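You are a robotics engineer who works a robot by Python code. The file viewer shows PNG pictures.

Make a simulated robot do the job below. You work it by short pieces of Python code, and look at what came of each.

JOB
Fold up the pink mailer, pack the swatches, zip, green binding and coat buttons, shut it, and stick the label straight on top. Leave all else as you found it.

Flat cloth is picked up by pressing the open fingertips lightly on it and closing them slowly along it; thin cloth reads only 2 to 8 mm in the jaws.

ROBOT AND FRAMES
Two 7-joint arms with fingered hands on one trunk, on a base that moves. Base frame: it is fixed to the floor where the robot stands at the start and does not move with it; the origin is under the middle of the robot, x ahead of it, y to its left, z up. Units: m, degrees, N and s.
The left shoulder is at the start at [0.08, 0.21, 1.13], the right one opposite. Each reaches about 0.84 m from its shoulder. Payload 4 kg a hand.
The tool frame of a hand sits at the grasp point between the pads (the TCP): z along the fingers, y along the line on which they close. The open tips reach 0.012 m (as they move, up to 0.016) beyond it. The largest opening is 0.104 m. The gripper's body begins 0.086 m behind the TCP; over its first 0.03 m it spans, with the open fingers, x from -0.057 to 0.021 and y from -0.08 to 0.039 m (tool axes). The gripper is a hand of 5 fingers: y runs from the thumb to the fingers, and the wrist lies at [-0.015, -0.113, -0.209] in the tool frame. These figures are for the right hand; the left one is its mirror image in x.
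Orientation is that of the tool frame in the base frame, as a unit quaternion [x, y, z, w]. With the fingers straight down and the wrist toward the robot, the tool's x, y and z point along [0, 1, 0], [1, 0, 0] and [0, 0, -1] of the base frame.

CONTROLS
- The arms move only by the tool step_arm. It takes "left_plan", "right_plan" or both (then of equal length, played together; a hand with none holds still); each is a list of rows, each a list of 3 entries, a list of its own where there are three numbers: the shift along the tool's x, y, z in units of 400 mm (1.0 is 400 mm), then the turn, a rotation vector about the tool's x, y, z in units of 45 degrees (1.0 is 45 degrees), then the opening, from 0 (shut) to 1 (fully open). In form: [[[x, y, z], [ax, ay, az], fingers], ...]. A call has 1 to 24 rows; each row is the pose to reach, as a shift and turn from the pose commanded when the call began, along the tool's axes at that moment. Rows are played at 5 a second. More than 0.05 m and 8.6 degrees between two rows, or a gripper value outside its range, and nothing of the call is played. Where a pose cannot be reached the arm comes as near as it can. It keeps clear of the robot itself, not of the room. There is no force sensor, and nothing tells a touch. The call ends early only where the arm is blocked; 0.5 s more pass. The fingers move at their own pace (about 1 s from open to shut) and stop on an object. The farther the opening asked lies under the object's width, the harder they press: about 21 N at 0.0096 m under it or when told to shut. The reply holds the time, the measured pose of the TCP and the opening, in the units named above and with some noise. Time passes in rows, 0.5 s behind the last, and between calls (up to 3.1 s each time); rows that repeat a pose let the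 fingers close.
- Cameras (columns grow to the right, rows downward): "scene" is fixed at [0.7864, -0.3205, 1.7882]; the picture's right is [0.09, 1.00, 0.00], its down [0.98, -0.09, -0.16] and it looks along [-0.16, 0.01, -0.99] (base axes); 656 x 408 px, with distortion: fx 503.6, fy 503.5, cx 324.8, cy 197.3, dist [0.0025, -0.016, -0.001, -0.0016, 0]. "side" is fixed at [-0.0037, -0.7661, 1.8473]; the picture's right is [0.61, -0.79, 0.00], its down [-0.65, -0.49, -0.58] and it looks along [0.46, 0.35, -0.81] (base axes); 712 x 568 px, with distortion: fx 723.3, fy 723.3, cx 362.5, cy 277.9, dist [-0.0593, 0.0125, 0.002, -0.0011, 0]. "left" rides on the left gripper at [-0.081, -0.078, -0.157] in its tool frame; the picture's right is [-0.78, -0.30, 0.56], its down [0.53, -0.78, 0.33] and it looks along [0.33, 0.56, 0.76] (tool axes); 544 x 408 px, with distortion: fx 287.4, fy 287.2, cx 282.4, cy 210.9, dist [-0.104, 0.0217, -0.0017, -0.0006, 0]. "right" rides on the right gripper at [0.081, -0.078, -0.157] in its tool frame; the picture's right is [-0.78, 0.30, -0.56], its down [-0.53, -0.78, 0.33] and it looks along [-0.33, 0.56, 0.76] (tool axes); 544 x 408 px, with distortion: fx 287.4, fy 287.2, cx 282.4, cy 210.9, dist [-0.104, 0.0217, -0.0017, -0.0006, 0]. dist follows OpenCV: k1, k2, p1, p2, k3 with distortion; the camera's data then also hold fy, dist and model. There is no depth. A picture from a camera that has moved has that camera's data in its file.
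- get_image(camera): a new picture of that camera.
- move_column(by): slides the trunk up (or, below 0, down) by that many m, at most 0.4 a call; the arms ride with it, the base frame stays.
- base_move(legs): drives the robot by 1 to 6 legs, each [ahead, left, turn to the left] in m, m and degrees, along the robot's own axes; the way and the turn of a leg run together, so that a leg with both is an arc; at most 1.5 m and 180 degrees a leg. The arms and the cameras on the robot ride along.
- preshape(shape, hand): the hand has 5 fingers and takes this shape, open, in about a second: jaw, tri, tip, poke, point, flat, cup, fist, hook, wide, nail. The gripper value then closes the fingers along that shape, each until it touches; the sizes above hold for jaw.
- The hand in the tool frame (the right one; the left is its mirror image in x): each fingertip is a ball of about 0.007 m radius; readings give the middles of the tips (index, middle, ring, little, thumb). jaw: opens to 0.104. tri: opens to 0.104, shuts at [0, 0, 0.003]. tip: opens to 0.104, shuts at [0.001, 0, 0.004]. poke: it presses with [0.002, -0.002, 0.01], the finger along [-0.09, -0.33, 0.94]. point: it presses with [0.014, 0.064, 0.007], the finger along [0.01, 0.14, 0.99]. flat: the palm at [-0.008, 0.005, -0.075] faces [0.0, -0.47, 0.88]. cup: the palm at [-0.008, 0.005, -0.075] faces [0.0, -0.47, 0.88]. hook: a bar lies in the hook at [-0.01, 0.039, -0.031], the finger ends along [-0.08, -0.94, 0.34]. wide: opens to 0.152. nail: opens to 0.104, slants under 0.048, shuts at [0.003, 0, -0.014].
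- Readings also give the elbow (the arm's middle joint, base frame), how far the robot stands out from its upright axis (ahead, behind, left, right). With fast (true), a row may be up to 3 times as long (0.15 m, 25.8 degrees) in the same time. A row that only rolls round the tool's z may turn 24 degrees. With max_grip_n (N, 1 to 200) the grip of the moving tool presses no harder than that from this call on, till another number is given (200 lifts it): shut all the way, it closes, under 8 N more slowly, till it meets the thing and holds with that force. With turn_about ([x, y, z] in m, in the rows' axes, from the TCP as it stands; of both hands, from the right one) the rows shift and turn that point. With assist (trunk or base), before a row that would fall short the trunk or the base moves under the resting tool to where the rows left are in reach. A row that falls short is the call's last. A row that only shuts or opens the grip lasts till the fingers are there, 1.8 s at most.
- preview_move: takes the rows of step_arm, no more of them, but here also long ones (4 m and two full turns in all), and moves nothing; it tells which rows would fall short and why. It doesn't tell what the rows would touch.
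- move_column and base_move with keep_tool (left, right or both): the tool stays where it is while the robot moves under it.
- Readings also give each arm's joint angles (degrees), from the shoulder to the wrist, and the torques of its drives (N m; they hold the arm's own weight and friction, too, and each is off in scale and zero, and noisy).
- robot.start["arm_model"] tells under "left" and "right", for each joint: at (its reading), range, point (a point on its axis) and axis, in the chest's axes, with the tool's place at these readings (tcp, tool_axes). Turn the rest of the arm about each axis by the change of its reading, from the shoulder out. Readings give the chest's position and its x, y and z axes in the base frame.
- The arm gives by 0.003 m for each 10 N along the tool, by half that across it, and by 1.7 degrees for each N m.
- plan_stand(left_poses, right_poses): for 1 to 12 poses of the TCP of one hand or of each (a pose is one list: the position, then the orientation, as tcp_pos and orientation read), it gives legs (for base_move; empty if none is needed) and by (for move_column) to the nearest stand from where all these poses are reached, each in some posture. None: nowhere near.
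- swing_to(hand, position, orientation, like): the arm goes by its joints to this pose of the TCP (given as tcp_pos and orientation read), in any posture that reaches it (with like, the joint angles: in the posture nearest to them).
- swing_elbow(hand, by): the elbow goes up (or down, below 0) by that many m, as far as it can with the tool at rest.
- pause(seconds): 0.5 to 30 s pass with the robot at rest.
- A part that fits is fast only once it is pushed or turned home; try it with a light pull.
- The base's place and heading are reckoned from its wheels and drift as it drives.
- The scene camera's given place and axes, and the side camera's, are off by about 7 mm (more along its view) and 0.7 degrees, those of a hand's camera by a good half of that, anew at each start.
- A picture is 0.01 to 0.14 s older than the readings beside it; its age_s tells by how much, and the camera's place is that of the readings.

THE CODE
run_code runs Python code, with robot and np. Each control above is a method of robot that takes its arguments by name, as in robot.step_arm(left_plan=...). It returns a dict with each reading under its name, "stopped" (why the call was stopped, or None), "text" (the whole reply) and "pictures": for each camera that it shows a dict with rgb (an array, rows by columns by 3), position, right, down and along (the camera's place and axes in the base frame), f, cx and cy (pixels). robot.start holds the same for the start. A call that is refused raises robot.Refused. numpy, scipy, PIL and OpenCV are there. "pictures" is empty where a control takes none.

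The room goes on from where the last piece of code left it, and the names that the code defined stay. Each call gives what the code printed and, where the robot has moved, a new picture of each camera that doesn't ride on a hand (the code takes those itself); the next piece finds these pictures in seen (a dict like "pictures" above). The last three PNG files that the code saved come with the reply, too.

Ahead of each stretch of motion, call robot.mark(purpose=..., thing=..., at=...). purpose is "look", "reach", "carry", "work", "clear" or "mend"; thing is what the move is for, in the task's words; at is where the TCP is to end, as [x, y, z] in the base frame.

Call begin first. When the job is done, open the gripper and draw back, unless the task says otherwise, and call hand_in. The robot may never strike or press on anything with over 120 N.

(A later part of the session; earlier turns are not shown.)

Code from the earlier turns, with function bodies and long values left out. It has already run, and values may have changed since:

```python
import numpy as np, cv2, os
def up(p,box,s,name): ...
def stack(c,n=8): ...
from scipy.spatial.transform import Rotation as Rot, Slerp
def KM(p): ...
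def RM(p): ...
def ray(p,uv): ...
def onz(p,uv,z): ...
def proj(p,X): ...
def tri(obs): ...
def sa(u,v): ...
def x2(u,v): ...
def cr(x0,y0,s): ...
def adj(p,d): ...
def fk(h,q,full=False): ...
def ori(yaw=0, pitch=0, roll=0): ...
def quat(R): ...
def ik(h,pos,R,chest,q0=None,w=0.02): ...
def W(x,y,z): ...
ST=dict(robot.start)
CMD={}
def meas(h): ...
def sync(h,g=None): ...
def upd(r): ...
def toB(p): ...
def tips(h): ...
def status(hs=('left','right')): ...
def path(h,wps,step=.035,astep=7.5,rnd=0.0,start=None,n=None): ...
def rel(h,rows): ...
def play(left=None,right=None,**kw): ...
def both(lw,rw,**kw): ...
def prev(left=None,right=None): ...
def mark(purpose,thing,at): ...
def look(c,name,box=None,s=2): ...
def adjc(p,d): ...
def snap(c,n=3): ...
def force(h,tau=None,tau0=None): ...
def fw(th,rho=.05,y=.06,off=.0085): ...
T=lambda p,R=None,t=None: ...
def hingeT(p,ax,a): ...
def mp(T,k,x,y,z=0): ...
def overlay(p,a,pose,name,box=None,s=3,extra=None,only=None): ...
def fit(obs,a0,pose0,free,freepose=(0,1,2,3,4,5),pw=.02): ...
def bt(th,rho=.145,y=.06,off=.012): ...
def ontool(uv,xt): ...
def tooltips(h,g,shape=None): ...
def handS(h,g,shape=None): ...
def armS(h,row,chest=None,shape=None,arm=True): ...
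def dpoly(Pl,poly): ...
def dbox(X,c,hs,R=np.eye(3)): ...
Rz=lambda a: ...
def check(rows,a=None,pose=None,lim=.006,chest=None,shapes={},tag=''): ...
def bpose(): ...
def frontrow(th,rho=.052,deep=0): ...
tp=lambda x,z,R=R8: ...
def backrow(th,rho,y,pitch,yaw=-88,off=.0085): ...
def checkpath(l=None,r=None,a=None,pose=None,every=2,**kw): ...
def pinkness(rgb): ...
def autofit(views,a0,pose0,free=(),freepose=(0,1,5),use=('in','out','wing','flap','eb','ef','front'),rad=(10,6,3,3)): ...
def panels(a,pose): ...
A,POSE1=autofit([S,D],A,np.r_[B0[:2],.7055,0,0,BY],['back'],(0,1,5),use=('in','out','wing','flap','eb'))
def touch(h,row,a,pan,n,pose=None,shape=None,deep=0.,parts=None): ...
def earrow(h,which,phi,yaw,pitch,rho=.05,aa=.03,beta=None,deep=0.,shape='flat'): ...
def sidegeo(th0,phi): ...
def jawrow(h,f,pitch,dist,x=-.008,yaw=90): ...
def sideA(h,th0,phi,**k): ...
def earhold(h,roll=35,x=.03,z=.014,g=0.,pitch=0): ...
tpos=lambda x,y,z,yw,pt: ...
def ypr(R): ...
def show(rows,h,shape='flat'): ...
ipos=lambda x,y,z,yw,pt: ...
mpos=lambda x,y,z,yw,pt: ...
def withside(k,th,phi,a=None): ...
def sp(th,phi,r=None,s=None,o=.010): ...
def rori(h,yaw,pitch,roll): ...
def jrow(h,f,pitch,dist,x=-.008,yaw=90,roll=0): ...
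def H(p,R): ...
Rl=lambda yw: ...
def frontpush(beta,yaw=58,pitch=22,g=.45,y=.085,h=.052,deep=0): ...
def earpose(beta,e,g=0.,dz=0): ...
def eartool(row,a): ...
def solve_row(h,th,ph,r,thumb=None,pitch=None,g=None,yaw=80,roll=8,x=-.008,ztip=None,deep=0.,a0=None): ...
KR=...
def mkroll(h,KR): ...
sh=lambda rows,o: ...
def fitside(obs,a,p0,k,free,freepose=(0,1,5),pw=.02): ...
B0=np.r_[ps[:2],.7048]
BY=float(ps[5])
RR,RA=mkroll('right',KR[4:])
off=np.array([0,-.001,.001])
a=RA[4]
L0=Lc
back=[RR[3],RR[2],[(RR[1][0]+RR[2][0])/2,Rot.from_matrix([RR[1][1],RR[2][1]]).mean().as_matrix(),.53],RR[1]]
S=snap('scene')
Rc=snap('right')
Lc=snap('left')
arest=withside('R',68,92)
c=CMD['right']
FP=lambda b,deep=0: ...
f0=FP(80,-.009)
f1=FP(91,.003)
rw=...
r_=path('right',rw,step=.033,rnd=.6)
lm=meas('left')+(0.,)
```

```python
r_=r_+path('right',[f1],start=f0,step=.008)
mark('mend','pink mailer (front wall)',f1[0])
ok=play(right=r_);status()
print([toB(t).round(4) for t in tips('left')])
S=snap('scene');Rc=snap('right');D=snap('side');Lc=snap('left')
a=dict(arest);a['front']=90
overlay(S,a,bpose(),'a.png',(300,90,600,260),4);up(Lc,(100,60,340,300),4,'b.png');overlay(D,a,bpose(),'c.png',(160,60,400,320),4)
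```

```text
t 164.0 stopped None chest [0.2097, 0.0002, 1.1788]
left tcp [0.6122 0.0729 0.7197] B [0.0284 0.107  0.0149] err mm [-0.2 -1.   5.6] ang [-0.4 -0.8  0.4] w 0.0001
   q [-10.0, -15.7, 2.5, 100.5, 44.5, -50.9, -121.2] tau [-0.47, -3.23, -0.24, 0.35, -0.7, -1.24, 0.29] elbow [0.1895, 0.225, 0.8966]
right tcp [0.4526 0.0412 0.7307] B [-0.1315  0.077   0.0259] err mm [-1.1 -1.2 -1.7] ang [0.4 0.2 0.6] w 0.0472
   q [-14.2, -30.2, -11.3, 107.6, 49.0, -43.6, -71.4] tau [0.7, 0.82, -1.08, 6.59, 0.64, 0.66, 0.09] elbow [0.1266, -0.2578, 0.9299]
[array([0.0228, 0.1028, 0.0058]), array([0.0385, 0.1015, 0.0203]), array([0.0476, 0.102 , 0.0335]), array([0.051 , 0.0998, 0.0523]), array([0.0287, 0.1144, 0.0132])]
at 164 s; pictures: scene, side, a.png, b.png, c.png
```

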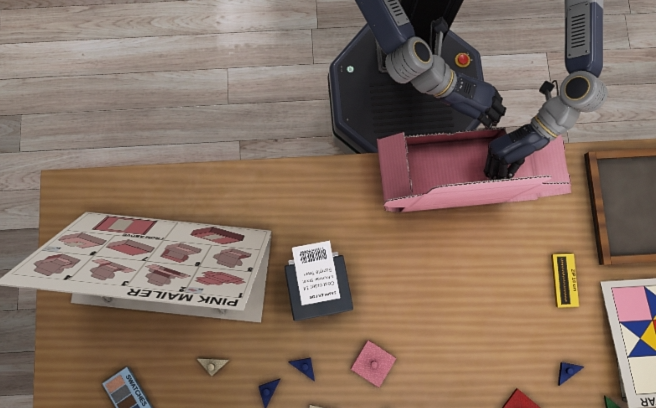

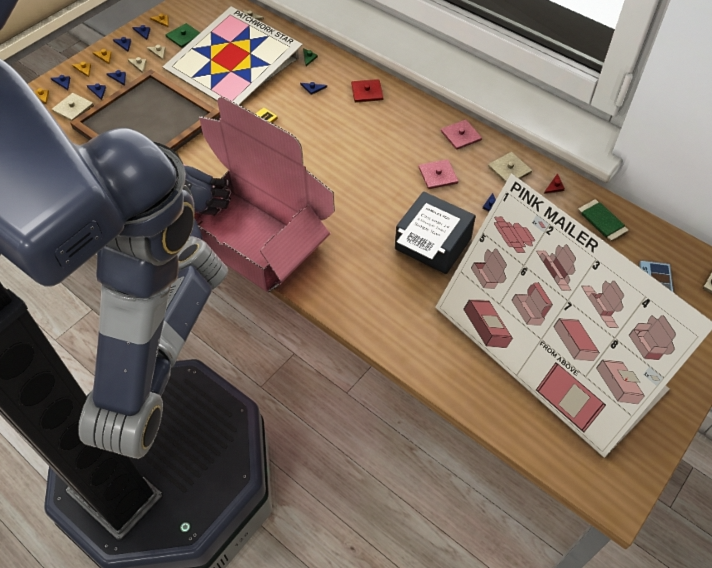

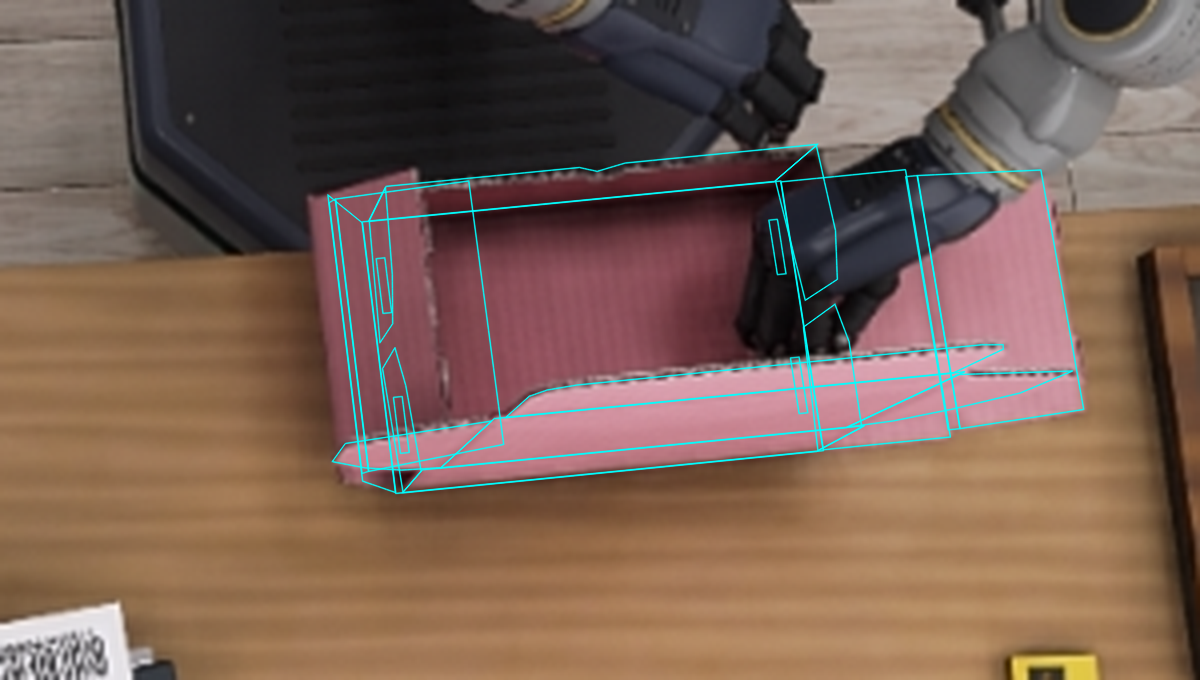

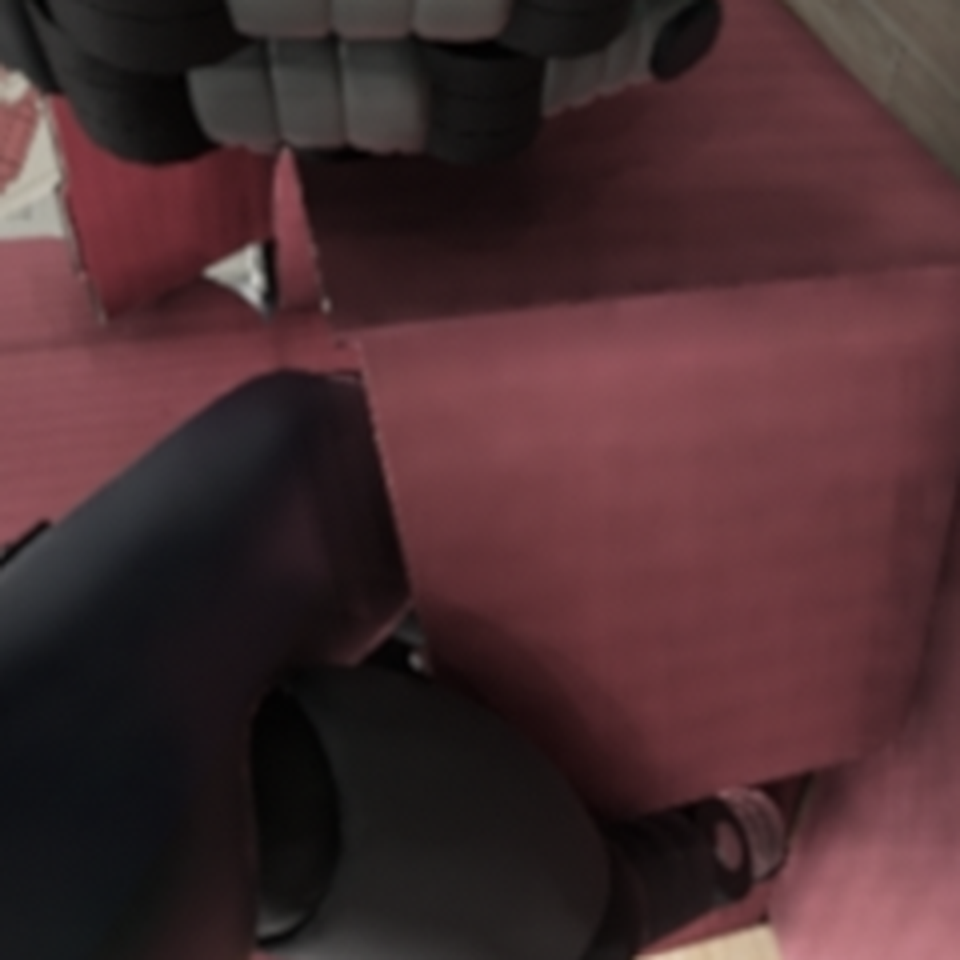

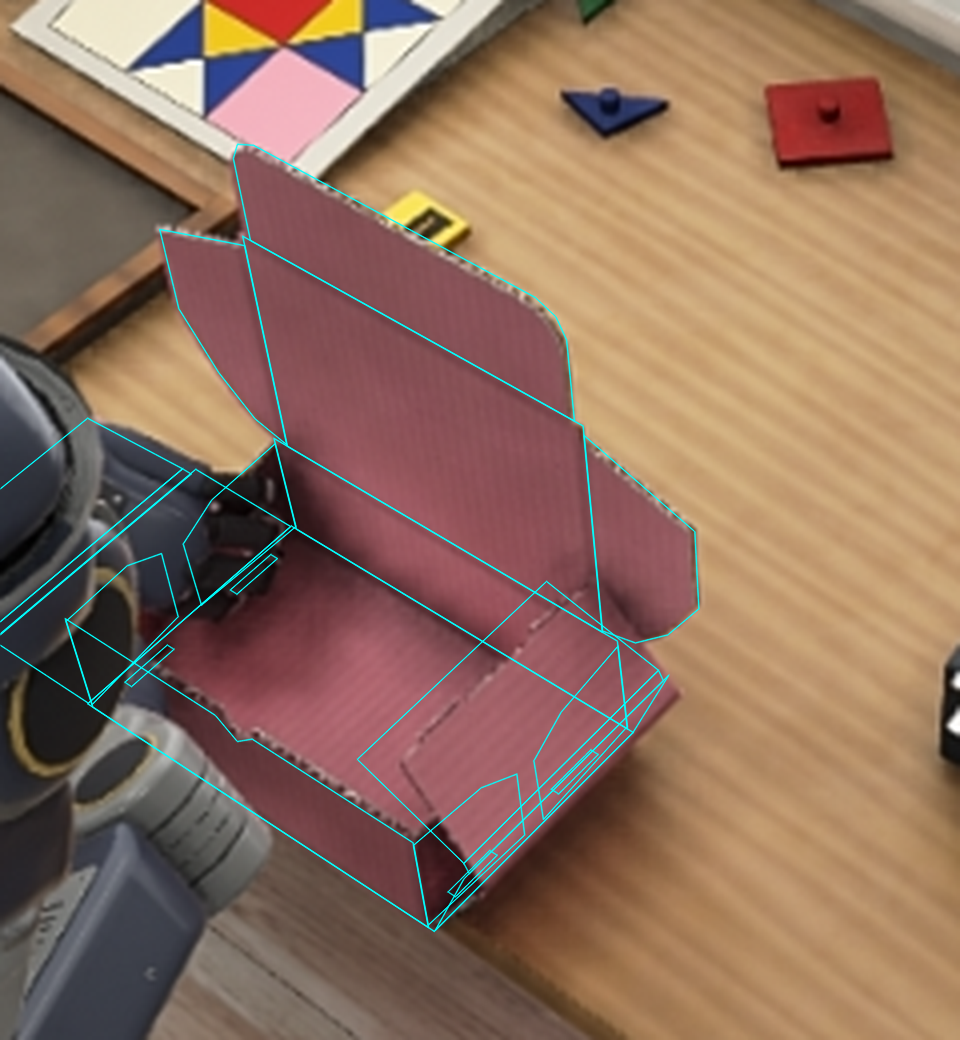

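```python
def rot_about(row,pt,rv,dp=(0,0,0)):
    Q=Rot.from_rotvec(np.radians(rv)).as_matrix();return [pt+Q@(row[0]-pt)+np.array(dp),Q@row[1],row[2]]
tL=np.array(ST['left_joint torques']);c=list(CMD['left']);piv=c[0]+c[1]@np.array([-.004,0,.004])
l=[rot_about(c,piv,Rz(BY)@[0,-d,0]) for d in(3,6,8)]
mark('mend','pink mailer (front left ear)',l[-1][0])
ok=play(l);status()
print([toB(t).round(4) for t in tips('left')],np.array(ST['left_fingertips']))
S=snap('scene');D=snap('side');Lc=snap('left')
a=dict(withside('R',60,80));a['front']=92
overlay(S,a,bpose(),'a.png',(300,90,600,260),4);up(Lc,(100,60,340,300),4,'b.png');overlay(D,a,bpose(),'c.png',(160,60,400,320),4)
```

```text
t 165.2 stopped None chest [0.21, -0.0001, 1.1788]
left tcp [0.6113 0.075  0.7184] B [0.0275 0.1091 0.0136] err mm [-0.3  1.1  4.3] ang [-0.3  1.6  0.6] w 0.0001
   q [-10.6, -19.1, 2.4, 99.9, 49.3, -43.6, -129.6] tau [-0.82, -4.17, -0.25, 0.91, -0.81, -0.98, -0.26] elbow [0.1744, 0.2309, 0.9049]
right tcp [0.4523 0.0413 0.7299] B [-0.1318  0.0771  0.0251] err mm [-1.4 -1.1 -2.5] ang [0.5 0.1 0.6] w 0.0472
   q [-14.3, -30.1, -11.5, 107.5, 49.0, -43.4, -71.5] tau [0.64, 0.3, 0.25, 6.75, 0.66, 0.88, 0.04] elbow [0.1276, -0.2555, 0.9292]
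[array([0.0254, 0.1037, 0.0071]), array([0.0377, 0.1033, 0.0181]), array([0.0449, 0.1042, 0.034 ]), array([0.0464, 0.1019, 0.053 ]), array([0.0304, 0.1158, 0.0128])] [[-0.0057  0.006   0.0027]
 [ 0.0106  0.0046  0.0048]
 [ 0.0271  0.0021 -0.0002]
 [ 0.0427  0.0029 -0.0115]
 [ 0.0006 -0.0068  0.0026]]
at 165 s; pictures: scene, side, a.png, b.png, c.png
```

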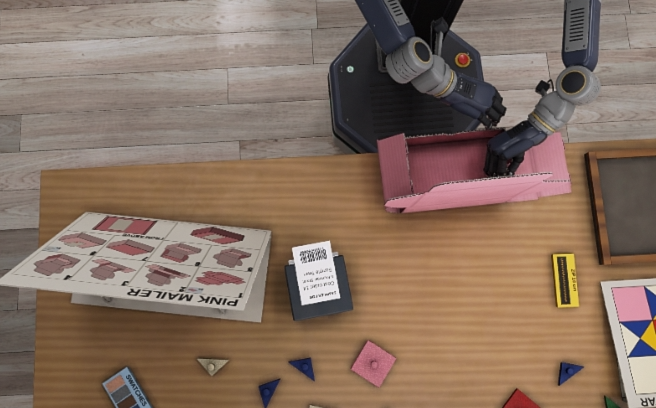

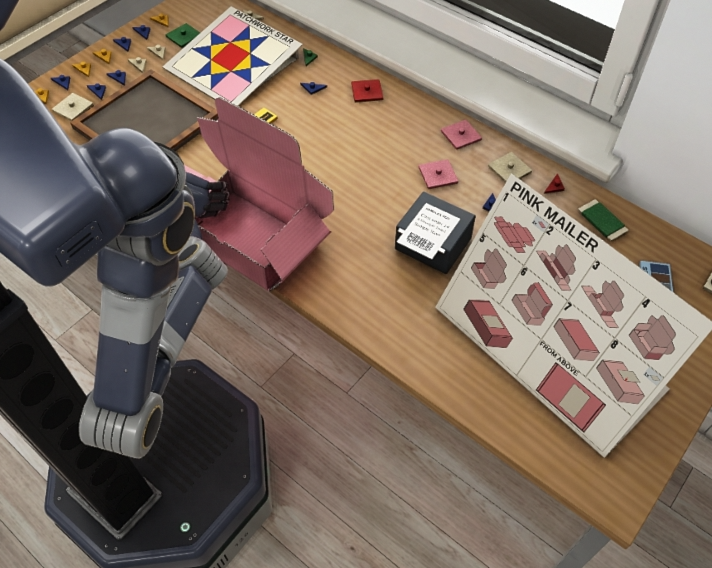

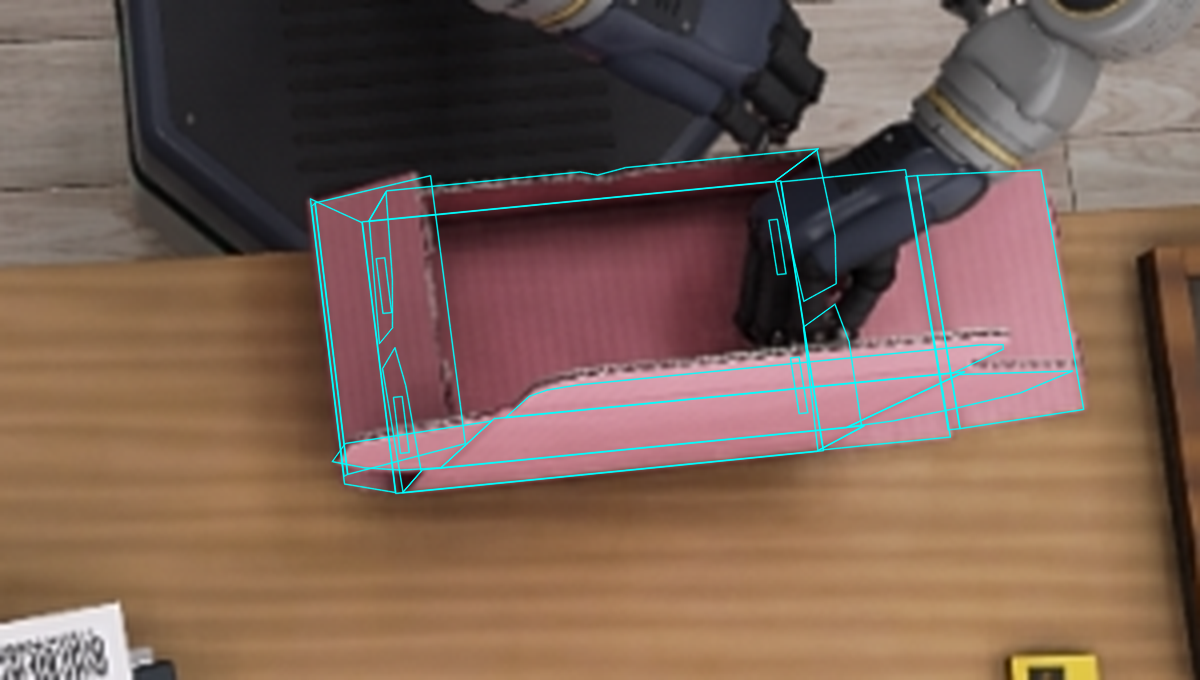

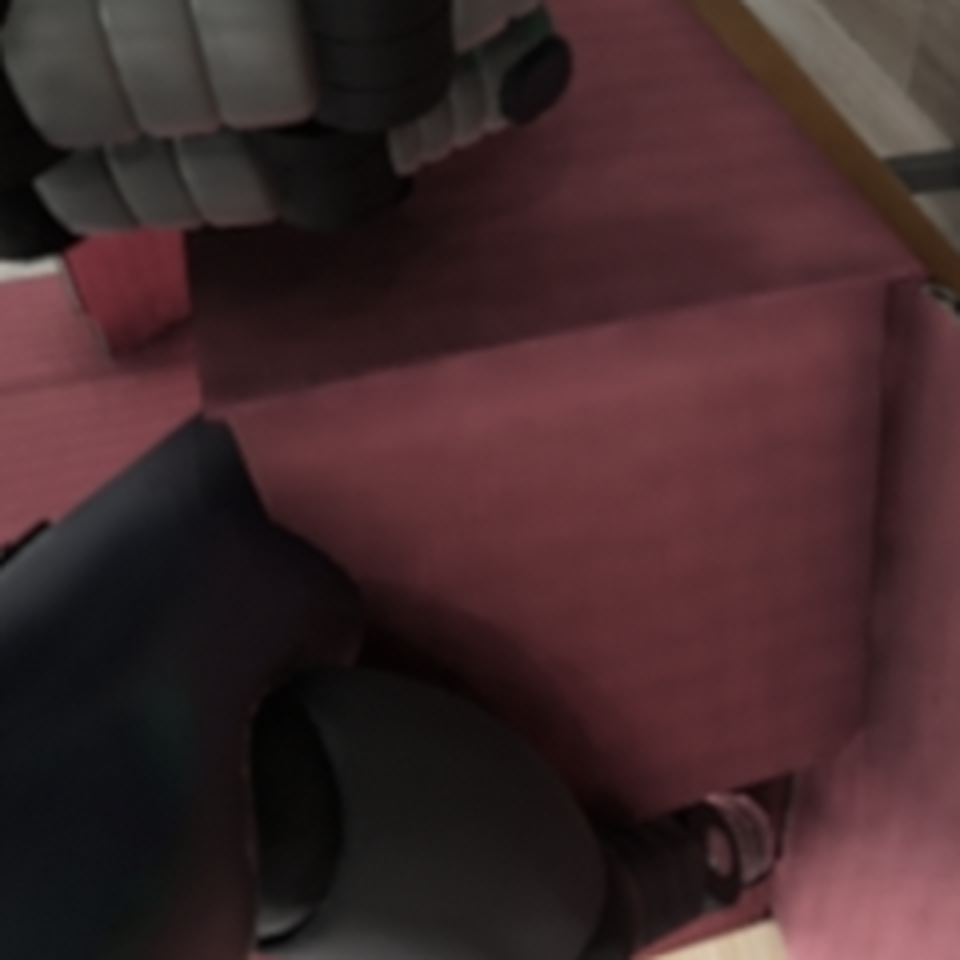

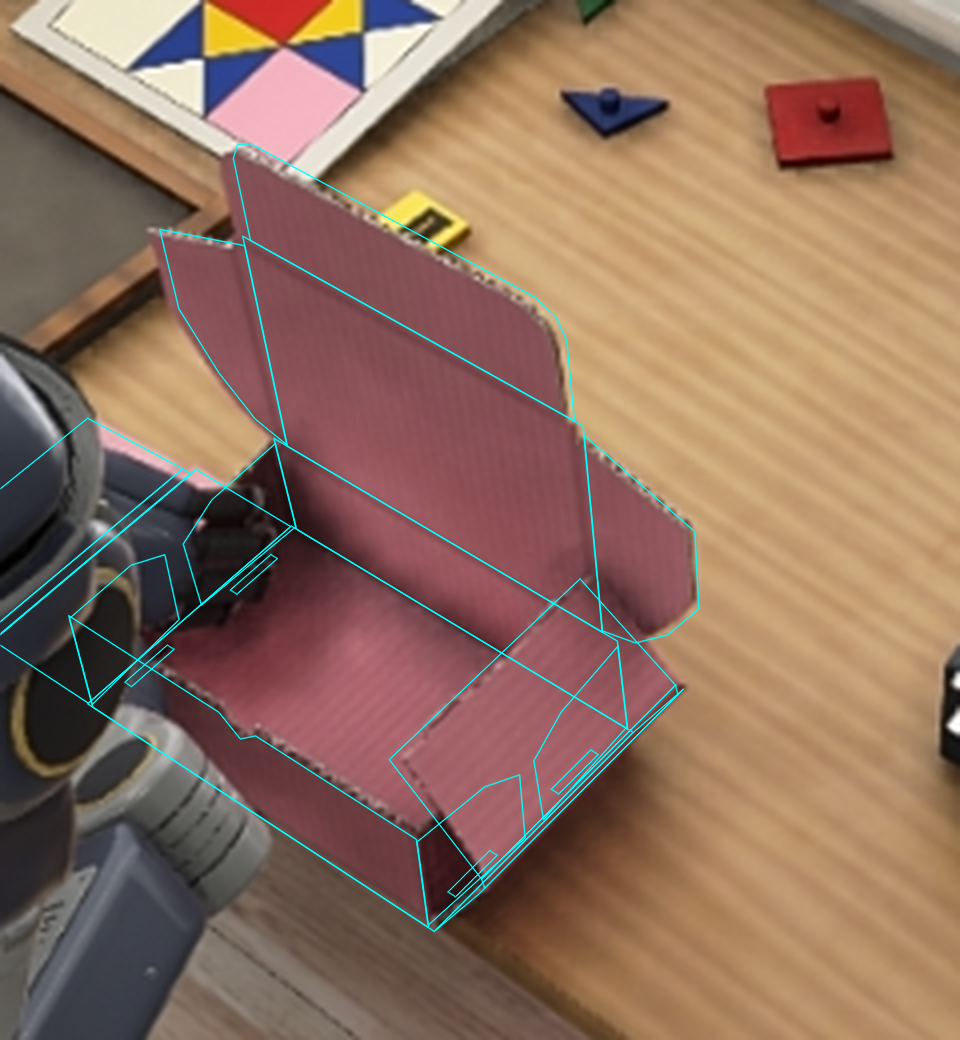

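```python
A.update(front=91,back=92.5,efL=88)
def trow(h,ty,tz,pitch,g,yaw,roll,x=-.01):
    s=1 if h=='left' else -1;R=rori(h,yaw,pitch,roll);t=toB(B0+R@tooltips(h,g,'jaw')[4]);return [W(x,s*ty-t[1],tz-t[2]),R,g]
c=CMD['right']
TK=[(60,76,trow('right',.176,.060,32,.95,70,14)),(60,76,trow('right',.160,.056,32,.95,71,14)),(75,78,trow('right',.143,.058,31,.9,74,13)),(88,80,trow('right',.130,.057,29,.72,78,11))]
for th,ph,row in TK:
    print(toB(row[0]),ik('right',row[0],row[1],np.array(ST['chest position']),[-20,0,60,90,50,-100,-100])[0],end=' ');check({'right':row},withside('R',th,ph),bpose(),lim=.015,tag=th)
arest=withside('R',60,76)
t0=TK[0][2]
rw=[[c[0]+W(-.02,-.003,.002)-B0,c[1],.45],[W(-.165,.01,.06),c[1],.55],[W(-.135,-.075,.125),rori('right',64,24,6),.8],[W(-.07,-.128,.135),rori('right',66,29,12),.95],[t0[0]+W(-.012,-.002,.018)-B0,t0[1],.95],t0]
r_=path('right',rw,step=.033,rnd=.6);print(len(r_))
for i,row in enumerate(r_): check({'right':row},arest,bpose(),lim=.012,tag=i)
```

```text
[-0.01   -0.1313  0.0951] [ -20.   -7.   52.   94.   79.  -97. -106.] 60 r/outR:thumbTip+14 | r/ribR:thumbTip+14 | r/inR:middleTip+10,index+12,ringTip+12,indexTip+13
[-0.01   -0.115   0.0909] [ -21.   -8.   48.   94.   80.  -94. -106.] 60 r/outR:thumbTip-1,thumb+6 | r/ribR:thumbTip-0,thumb+5 | r/inR:thumb+5,thumbTip+6
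[-0.01   -0.0989  0.0901] [ -23.   -8.   47.   95.   78.  -93. -104.] 75 r/outR:thumbTip+0,thumb+5 | r/ribR:thumbTip+3,thumb+5 | r/inR:thumb+9,thumbTip+11,middleTip+12,indexTip+14
[-0.01   -0.0922  0.0821] [ -27.   -4.   49.   94.   72.  -97. -103.] 88 r/efR:thumbTip+5 | r/outR:thumbTip+1,thumb+9 | r/ribR:thumbTip+8,thumb+10 | r/inR:indexTip+3,middleTip+6,ringTip+14
12
0 
1 
2 
3 
4 
5 
6 
7 
8 
9 
10 
11 r/inR:middleTip+10,index+12
at 165 s; pictures: none, as the robot has not moved
```

```python
mark('reach','pink mailer (right side wall)',t0[0])
ok=play(right=r_);status()
S=snap('scene');D=snap('side');Lc=snap('left');Rc=snap('right')
overlay(S,arest,bpose(),'a.png',(300,90,600,260),4);up(Lc,(100,60,340,300),3,'c.png');overlay(Rc,arest,bpose(),'b.png',None,2)
```

```text
t 168.8 stopped None chest [0.2092, -0.0002, 1.1799]
left tcp [0.6095 0.0728 0.7187] B [0.0257 0.1069 0.0139] err mm [-2.1 -1.1  4.6] ang [-0.2  0.9  0.4] w 0.0001
   q [-10.8, -19.5, 2.2, 100.0, 49.9, -42.7, -130.6] tau [0.14, -3.09, 0.62, 0.88, -0.72, -0.46, -0.05] elbow [0.1699, 0.23, 0.9039]
right tcp [ 0.5779 -0.1663  0.7982] B [-0.0084 -0.1318  0.0934] err mm [ 1.6 -0.5 -1.7] ang [0.3 0.3 0.3] w 0.0987
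   q [-39.5, -11.2, 65.8, 93.1, 84.5, -92.4, -105.6] tau [-0.03, 1.17, 1.31, 5.67, 1.07, -0.11, 0.08] elbow [0.2266, -0.241, 0.8868]
at 169 s; pictures: scene, side, a.png, c.png, b.png
```

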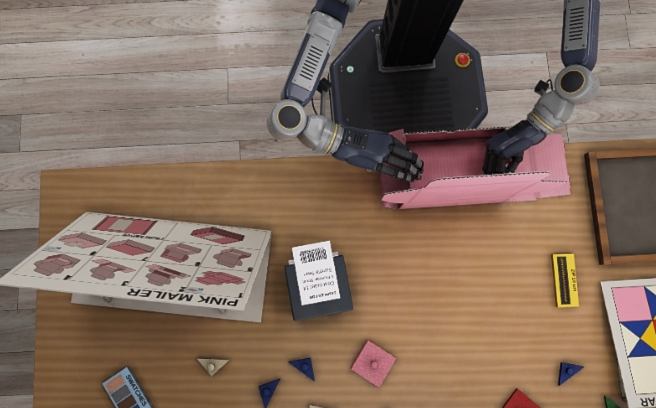

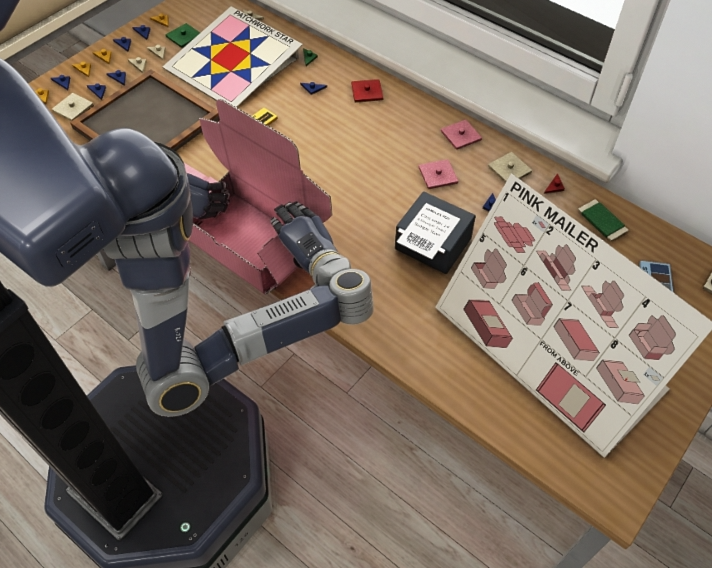

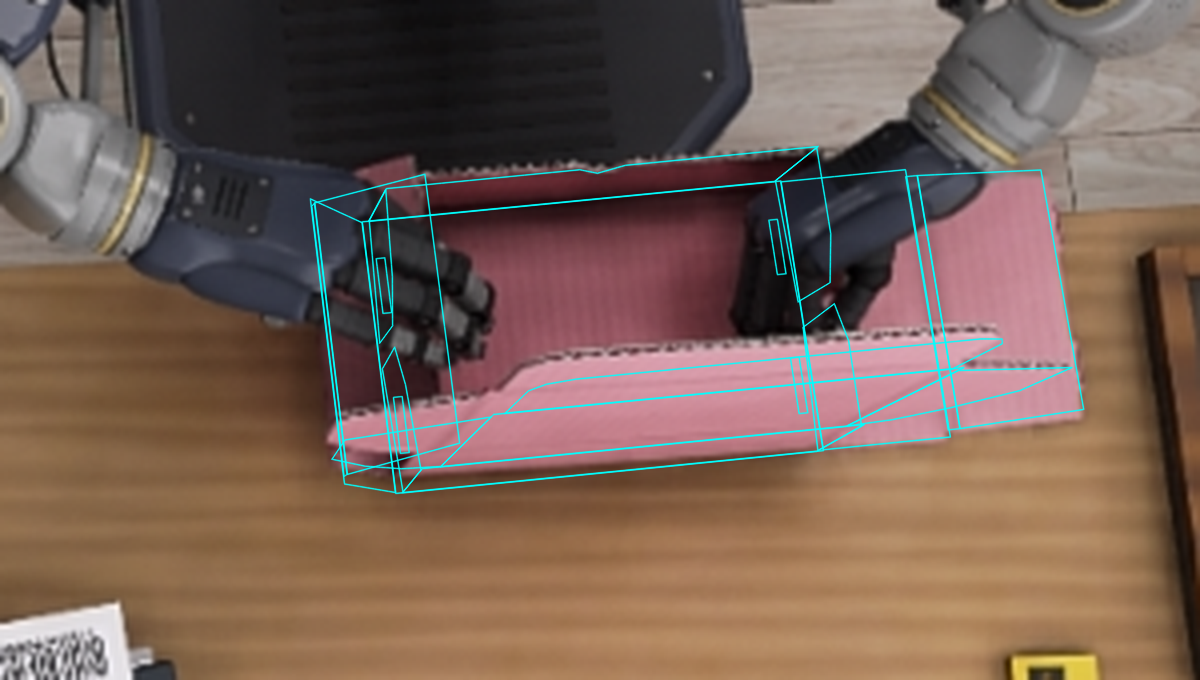

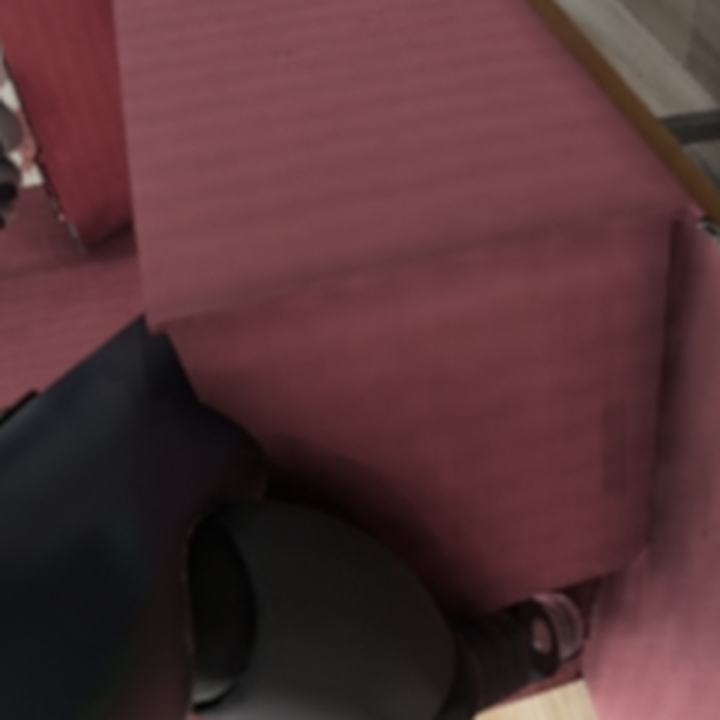

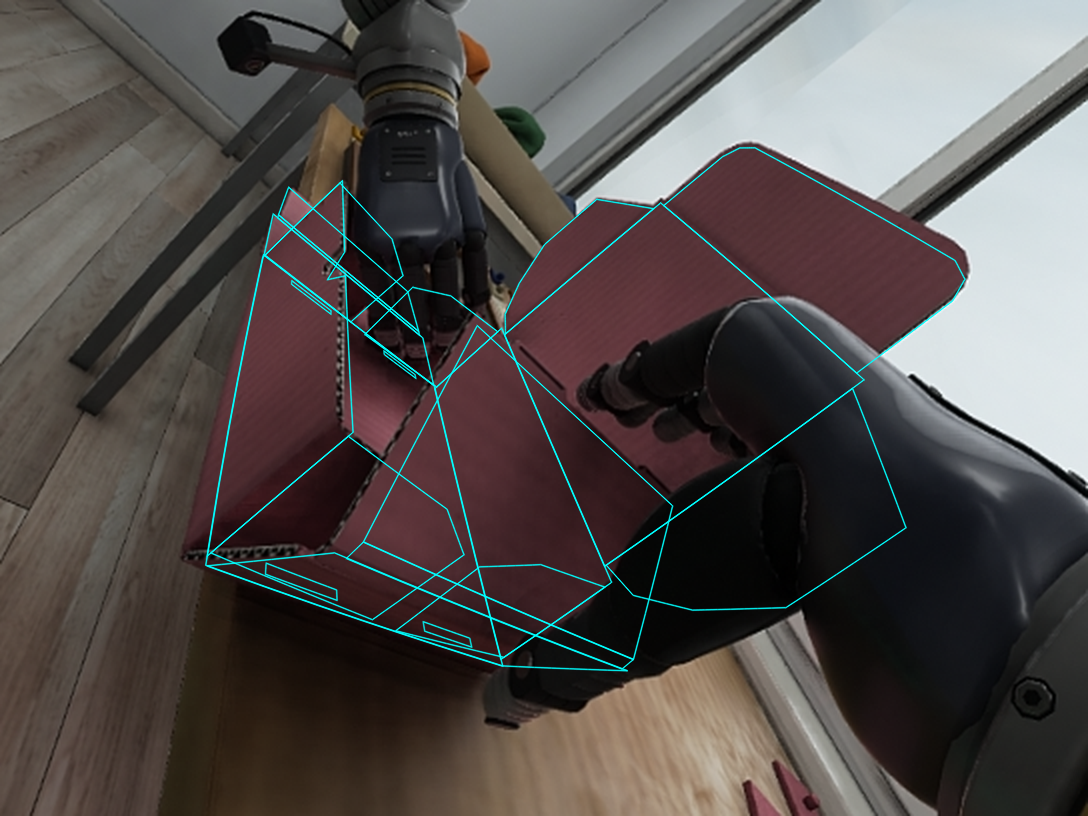

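```python
up(Rc,(70,60,370,360),4,'b.png');up(S,(370,110,590,220),6,'a.png');up(D,(180,80,360,310),5,'c.png')
```

```text
at 169 s; pictures: b.png, a.png, c.png
```

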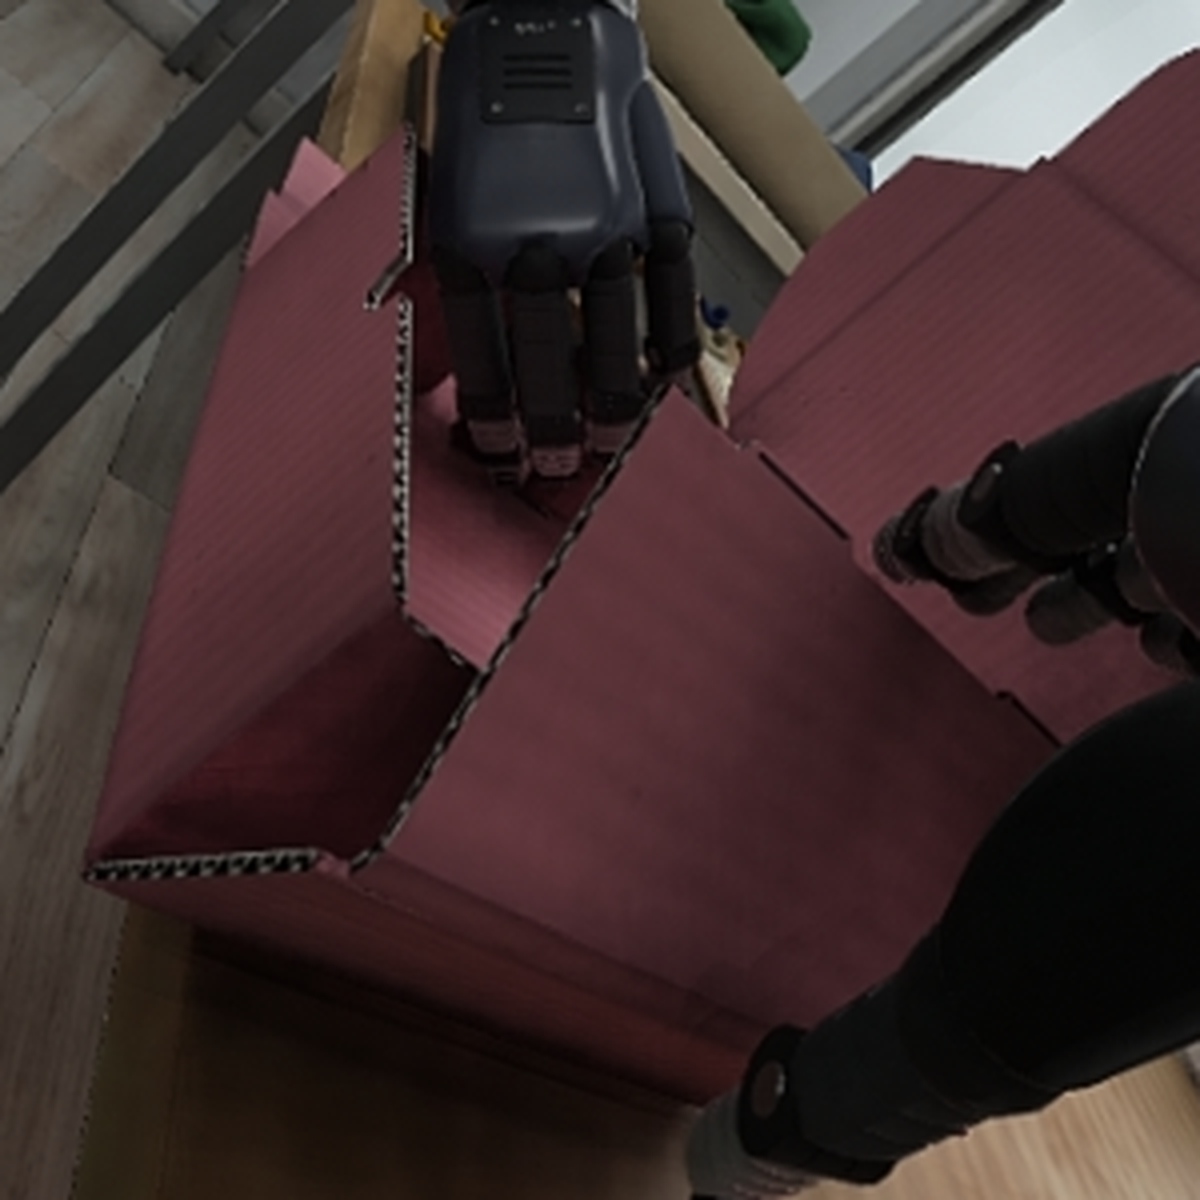

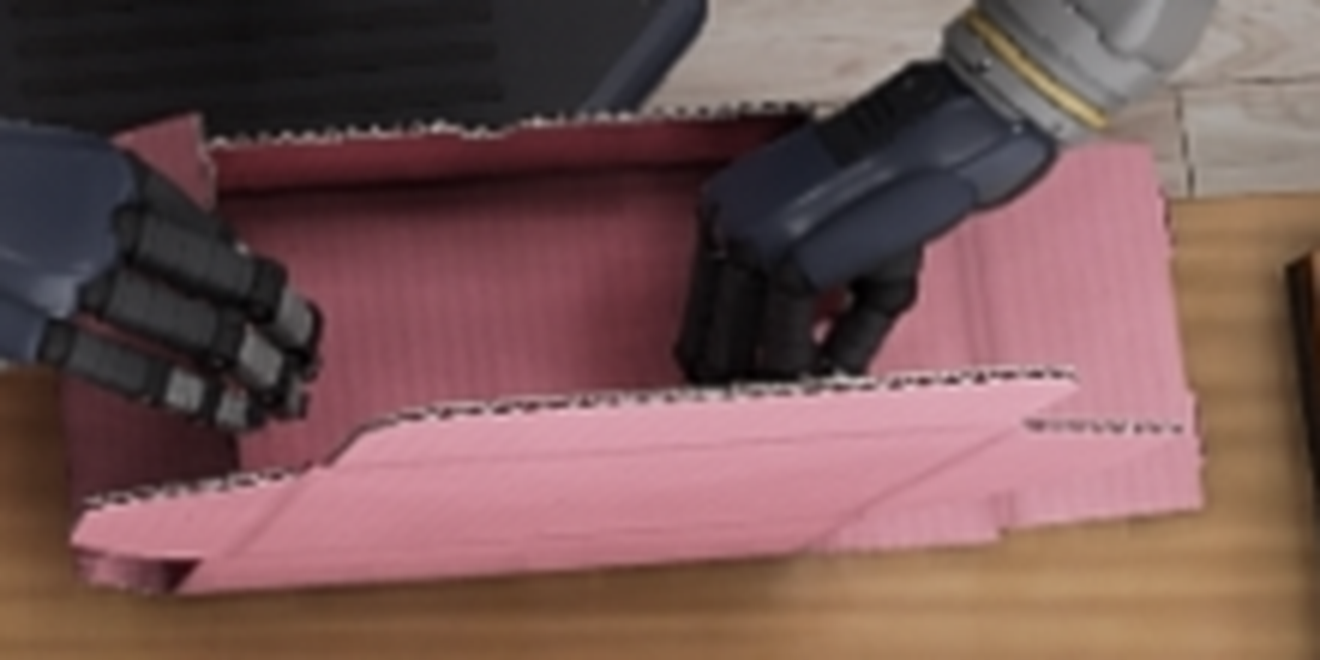

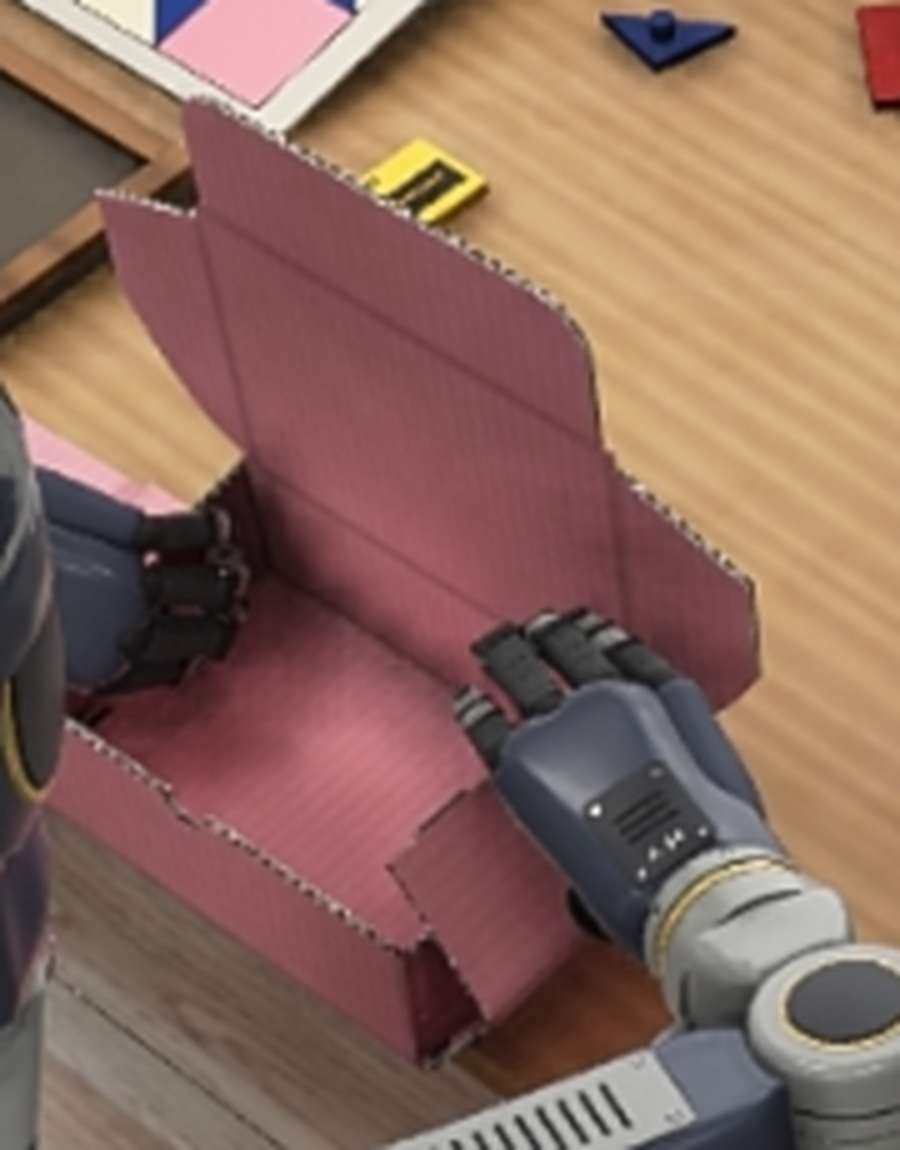

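```python
cR=cr(70,60,4);cS=cr(370,110,6);cD=cr(180,80,5);m=-.0014
obs=[(Rc,cR(88,874),('outR',-.0755,-.117,m)),(Rc,cR(320,860),('outR',-.0755,-.1865,m)),(Rc,cR(670,385),('inR',-.0678,-.262,m)),(Rc,cR(400,606),('front',-.145,-.1133,m)),(Rc,cR(408,125),('front',-.145,.1133,m)),(Rc,cR(304,138),('inL',-.0678,.262,0)),(Rc,cR(916,157),('wingL',.261,.166,m)),
(S,cS(200,113),('inR',-.0678,-.262,m)),(S,cS(1204,508),('inL',.0678,.262,0)),(S,cS(1148,145),('inL',-.0678,.262,0)),(S,cS(1000,541),('outL',.0755,.187,0)),(S,cS(1185,430),('wingL',.261,.166,m)),(S,cS(85,503),('wingR',.261,-.166,m)),(S,cS(178,594),('back',.076,-.1133,-.0028)),
(D,cD(388,868),('inR',-.0678,-.262,m)),(D,cD(96,192),('wingL',.261,.166,m)),(D,cD(750,582),('wingR',.261,-.166,m)),(D,cD(408,948),('front',-.145,-.1133,m)),(D,cD(418,1066),('front',-.076,-.1133,-.0028))]
p0=bpose();p0[5]-=2
a2,ps=fitside(obs,arest,p0,'R',('outR','phi','front','back','lid'),freepose=(0,1,2,3,4,5))
a3,ps3=fitside(obs,arest,p0,'R',('outR','phi','front','back','lid'))
overlay(Rc,a3,ps3,'b.png',(70,60,370,360),4)
```

```text
{'outR': np.float64(58.0), 'phi': np.float64(72.4), 'front': np.float64(94.8), 'back': np.float64(92.4), 'lid': np.float64(-0.3)} [ 0.5815 -0.0343  0.705   0.0044 -0.492  -0.9569] res [0.8 0.6 0.2 0.6 0.3 0.4 0.2 0.8 0.7 0.2 0.2 0.5 0.5 2.4 1.1 0.3 0.5 1.5 1.3]
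{'outR': np.float64(57.9), 'phi': np.float64(73.2), 'front': np.float64(94.7), 'back': np.float64(92.3), 'lid': np.float64(0.4)} [ 0.581  -0.0345  0.7048  0.      0.     -0.9819] res [0.3 0.3 0.2 0.9 0.5 0.1 0.6 1.  0.8 0.4 0.3 0.8 0.6 2.2 1.4 0.4 0.9 1.5 1.4]
at 169 s; pictures: b.png
```

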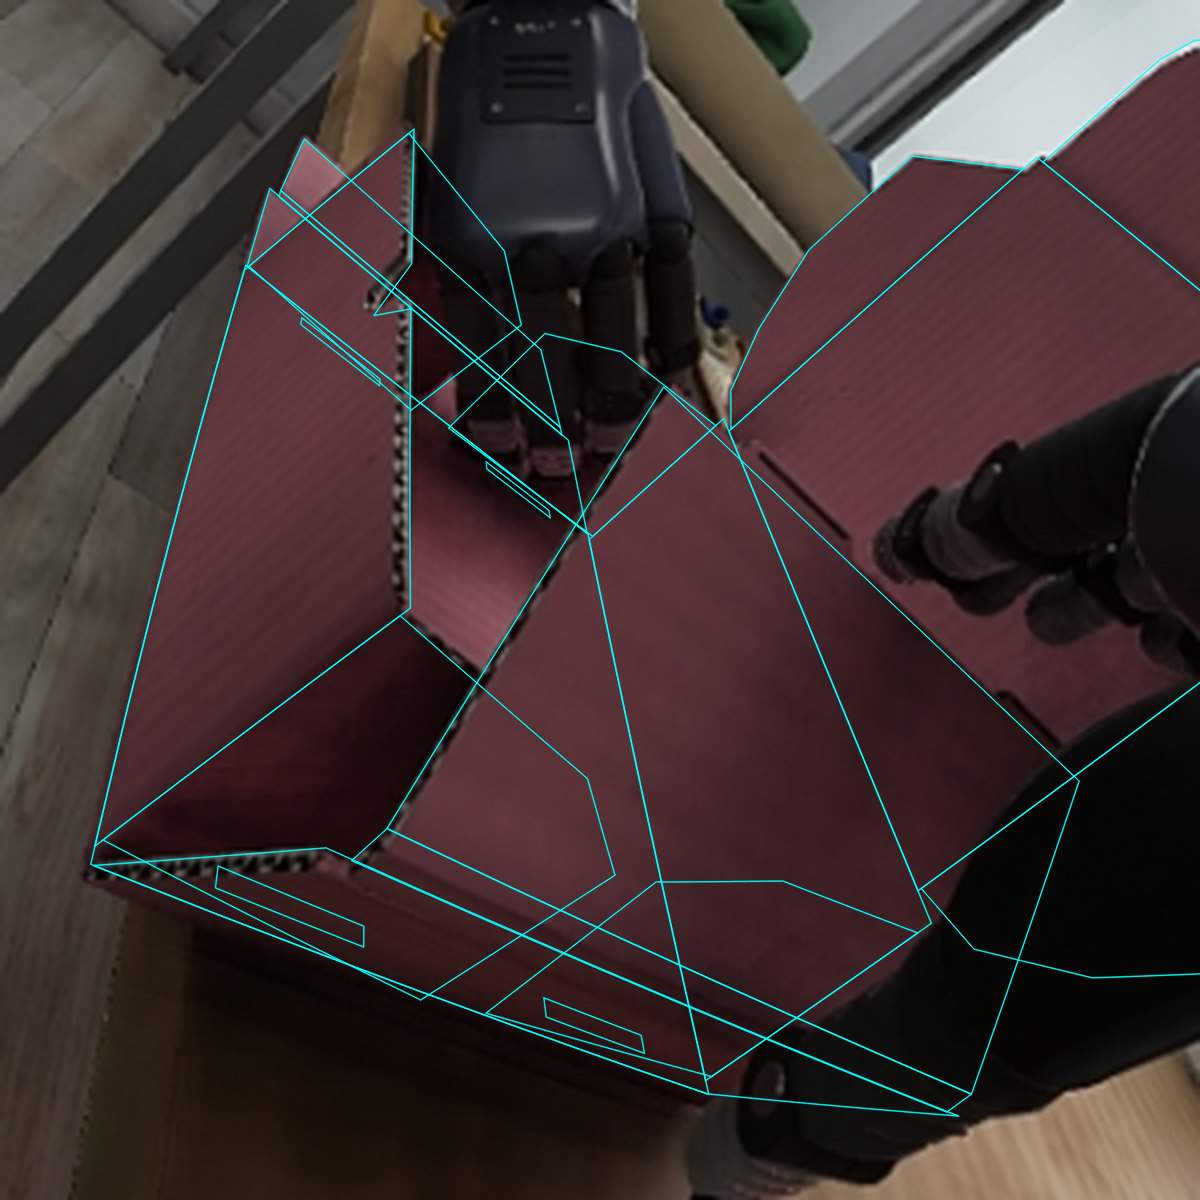

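```python
B0=np.r_[ps3[:2],.7048];BY=float(ps3[5]);A.update(front=91,back=92,lid=0)
TK=[trow('right',.162,.055,32,.95,71,14,-.012),trow('right',.143,.058,31,.9,74,13,-.012),trow('right',.130,.057,29,.72,78,11,-.01)]
RR,RA=mkroll('right',KR[5:])
r_=path('right',sh(TK+[RR[0]],np.array([0,0,.002])),step=.011,astep=4,rnd=.5);print(len(r_))
c=list(CMD['left']);l=[rot_about(c,piv,Rz(BY)@[0,d,0]) for d in(1.4,2.8)]
mark('work','pink mailer (right side wall)',r_[-1][0])
ok=play(l,r_);status()
S=snap('scene');D=snap('side');Lc=snap('left');Rc=snap('right')
overlay(S,RA[0],bpose(),'a.png',(370,110,590,220),6);up(Lc,(100,60,340,300),3,'c.png');overlay(Rc,RA[0],bpose(),'b.png',(70,60,370,360),4)
```

```text
[-0.008 -0.098  0.074] [ 80.  26. -10.] 0.56 [ -27.   -5.   48.   96.   67.  -96. -101.] 90 r/efR:thumbTip+5 | r/outR:thumbTip+2 | r/inR:indexTip+1,middleTip+4
[-0.009 -0.095  0.059] [83. 13. -9.] 0.49 [-32.  -4.  45. 101.  54. -93. -94.] 115 r/efR:thumbTip+2 | r/outR:thumbTip+0 | r/inR:indexTip+1,middleTip+3
[-0.009 -0.099  0.046] [87.  3. -6.] 0.37 [-35.   0.  45. 100.  40. -97. -92.] 140 r/efR:thumbTip+1 | r/outR:thumbTip-0 | r/inR:indexTip+1,middleTip+2,ringTip+5
[-0.009 -0.105  0.037] [89. -3. -4.] 0.26 [-36.   3.  44.  99.  33. -99. -91.] 160 r/efR:thumbTip+1 | r/outR:thumbTip-0,thumb+6 | r/inR:indexTip+1,middleTip+1,ringTip+4
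[-0.009 -0.111  0.031] [90. -5. -3.] 0.15 [ -36.    4.   44.   98.   30. -100.  -93.] 176 r/efR:thumbTip+1 | r/outR:thumbTip-0,thumb+6 | r/inR:indexTip+1,middleTip+1,ringTip+3
6
t 170.5 stopped None chest [0.2089, -0.0001, 1.1799]
left tcp [0.6097 0.0728 0.7185] B [0.0269 0.1078 0.0137] err mm [-2.2 -1.1  4.4] ang [-0.3 -0.6  0.4] w 0.0001
   q [-10.6, -18.8, 2.2, 100.1, 48.4, -44.3, -128.3] tau [-0.11, -2.02, -0.02, 1.96, -0.31, -0.5, 0.27] elbow [0.174, 0.2309, 0.9032]
right tcp [ 0.5729 -0.1343  0.7797] B [-0.0064 -0.0999  0.0749] err mm [ 1.6 -2.4 -1.5] ang [-0.3  0.5  0.1] w 0.0857
   q [-44.2, -7.2, 62.8, 96.4, 69.7, -93.4, -98.9] tau [-0.65, 2.78, -0.12, 6.09, 1.58, 0.18, 0.14] elbow [0.2423, -0.2292, 0.8808]
at 171 s; pictures: scene, side, a.png, c.png, b.png
```

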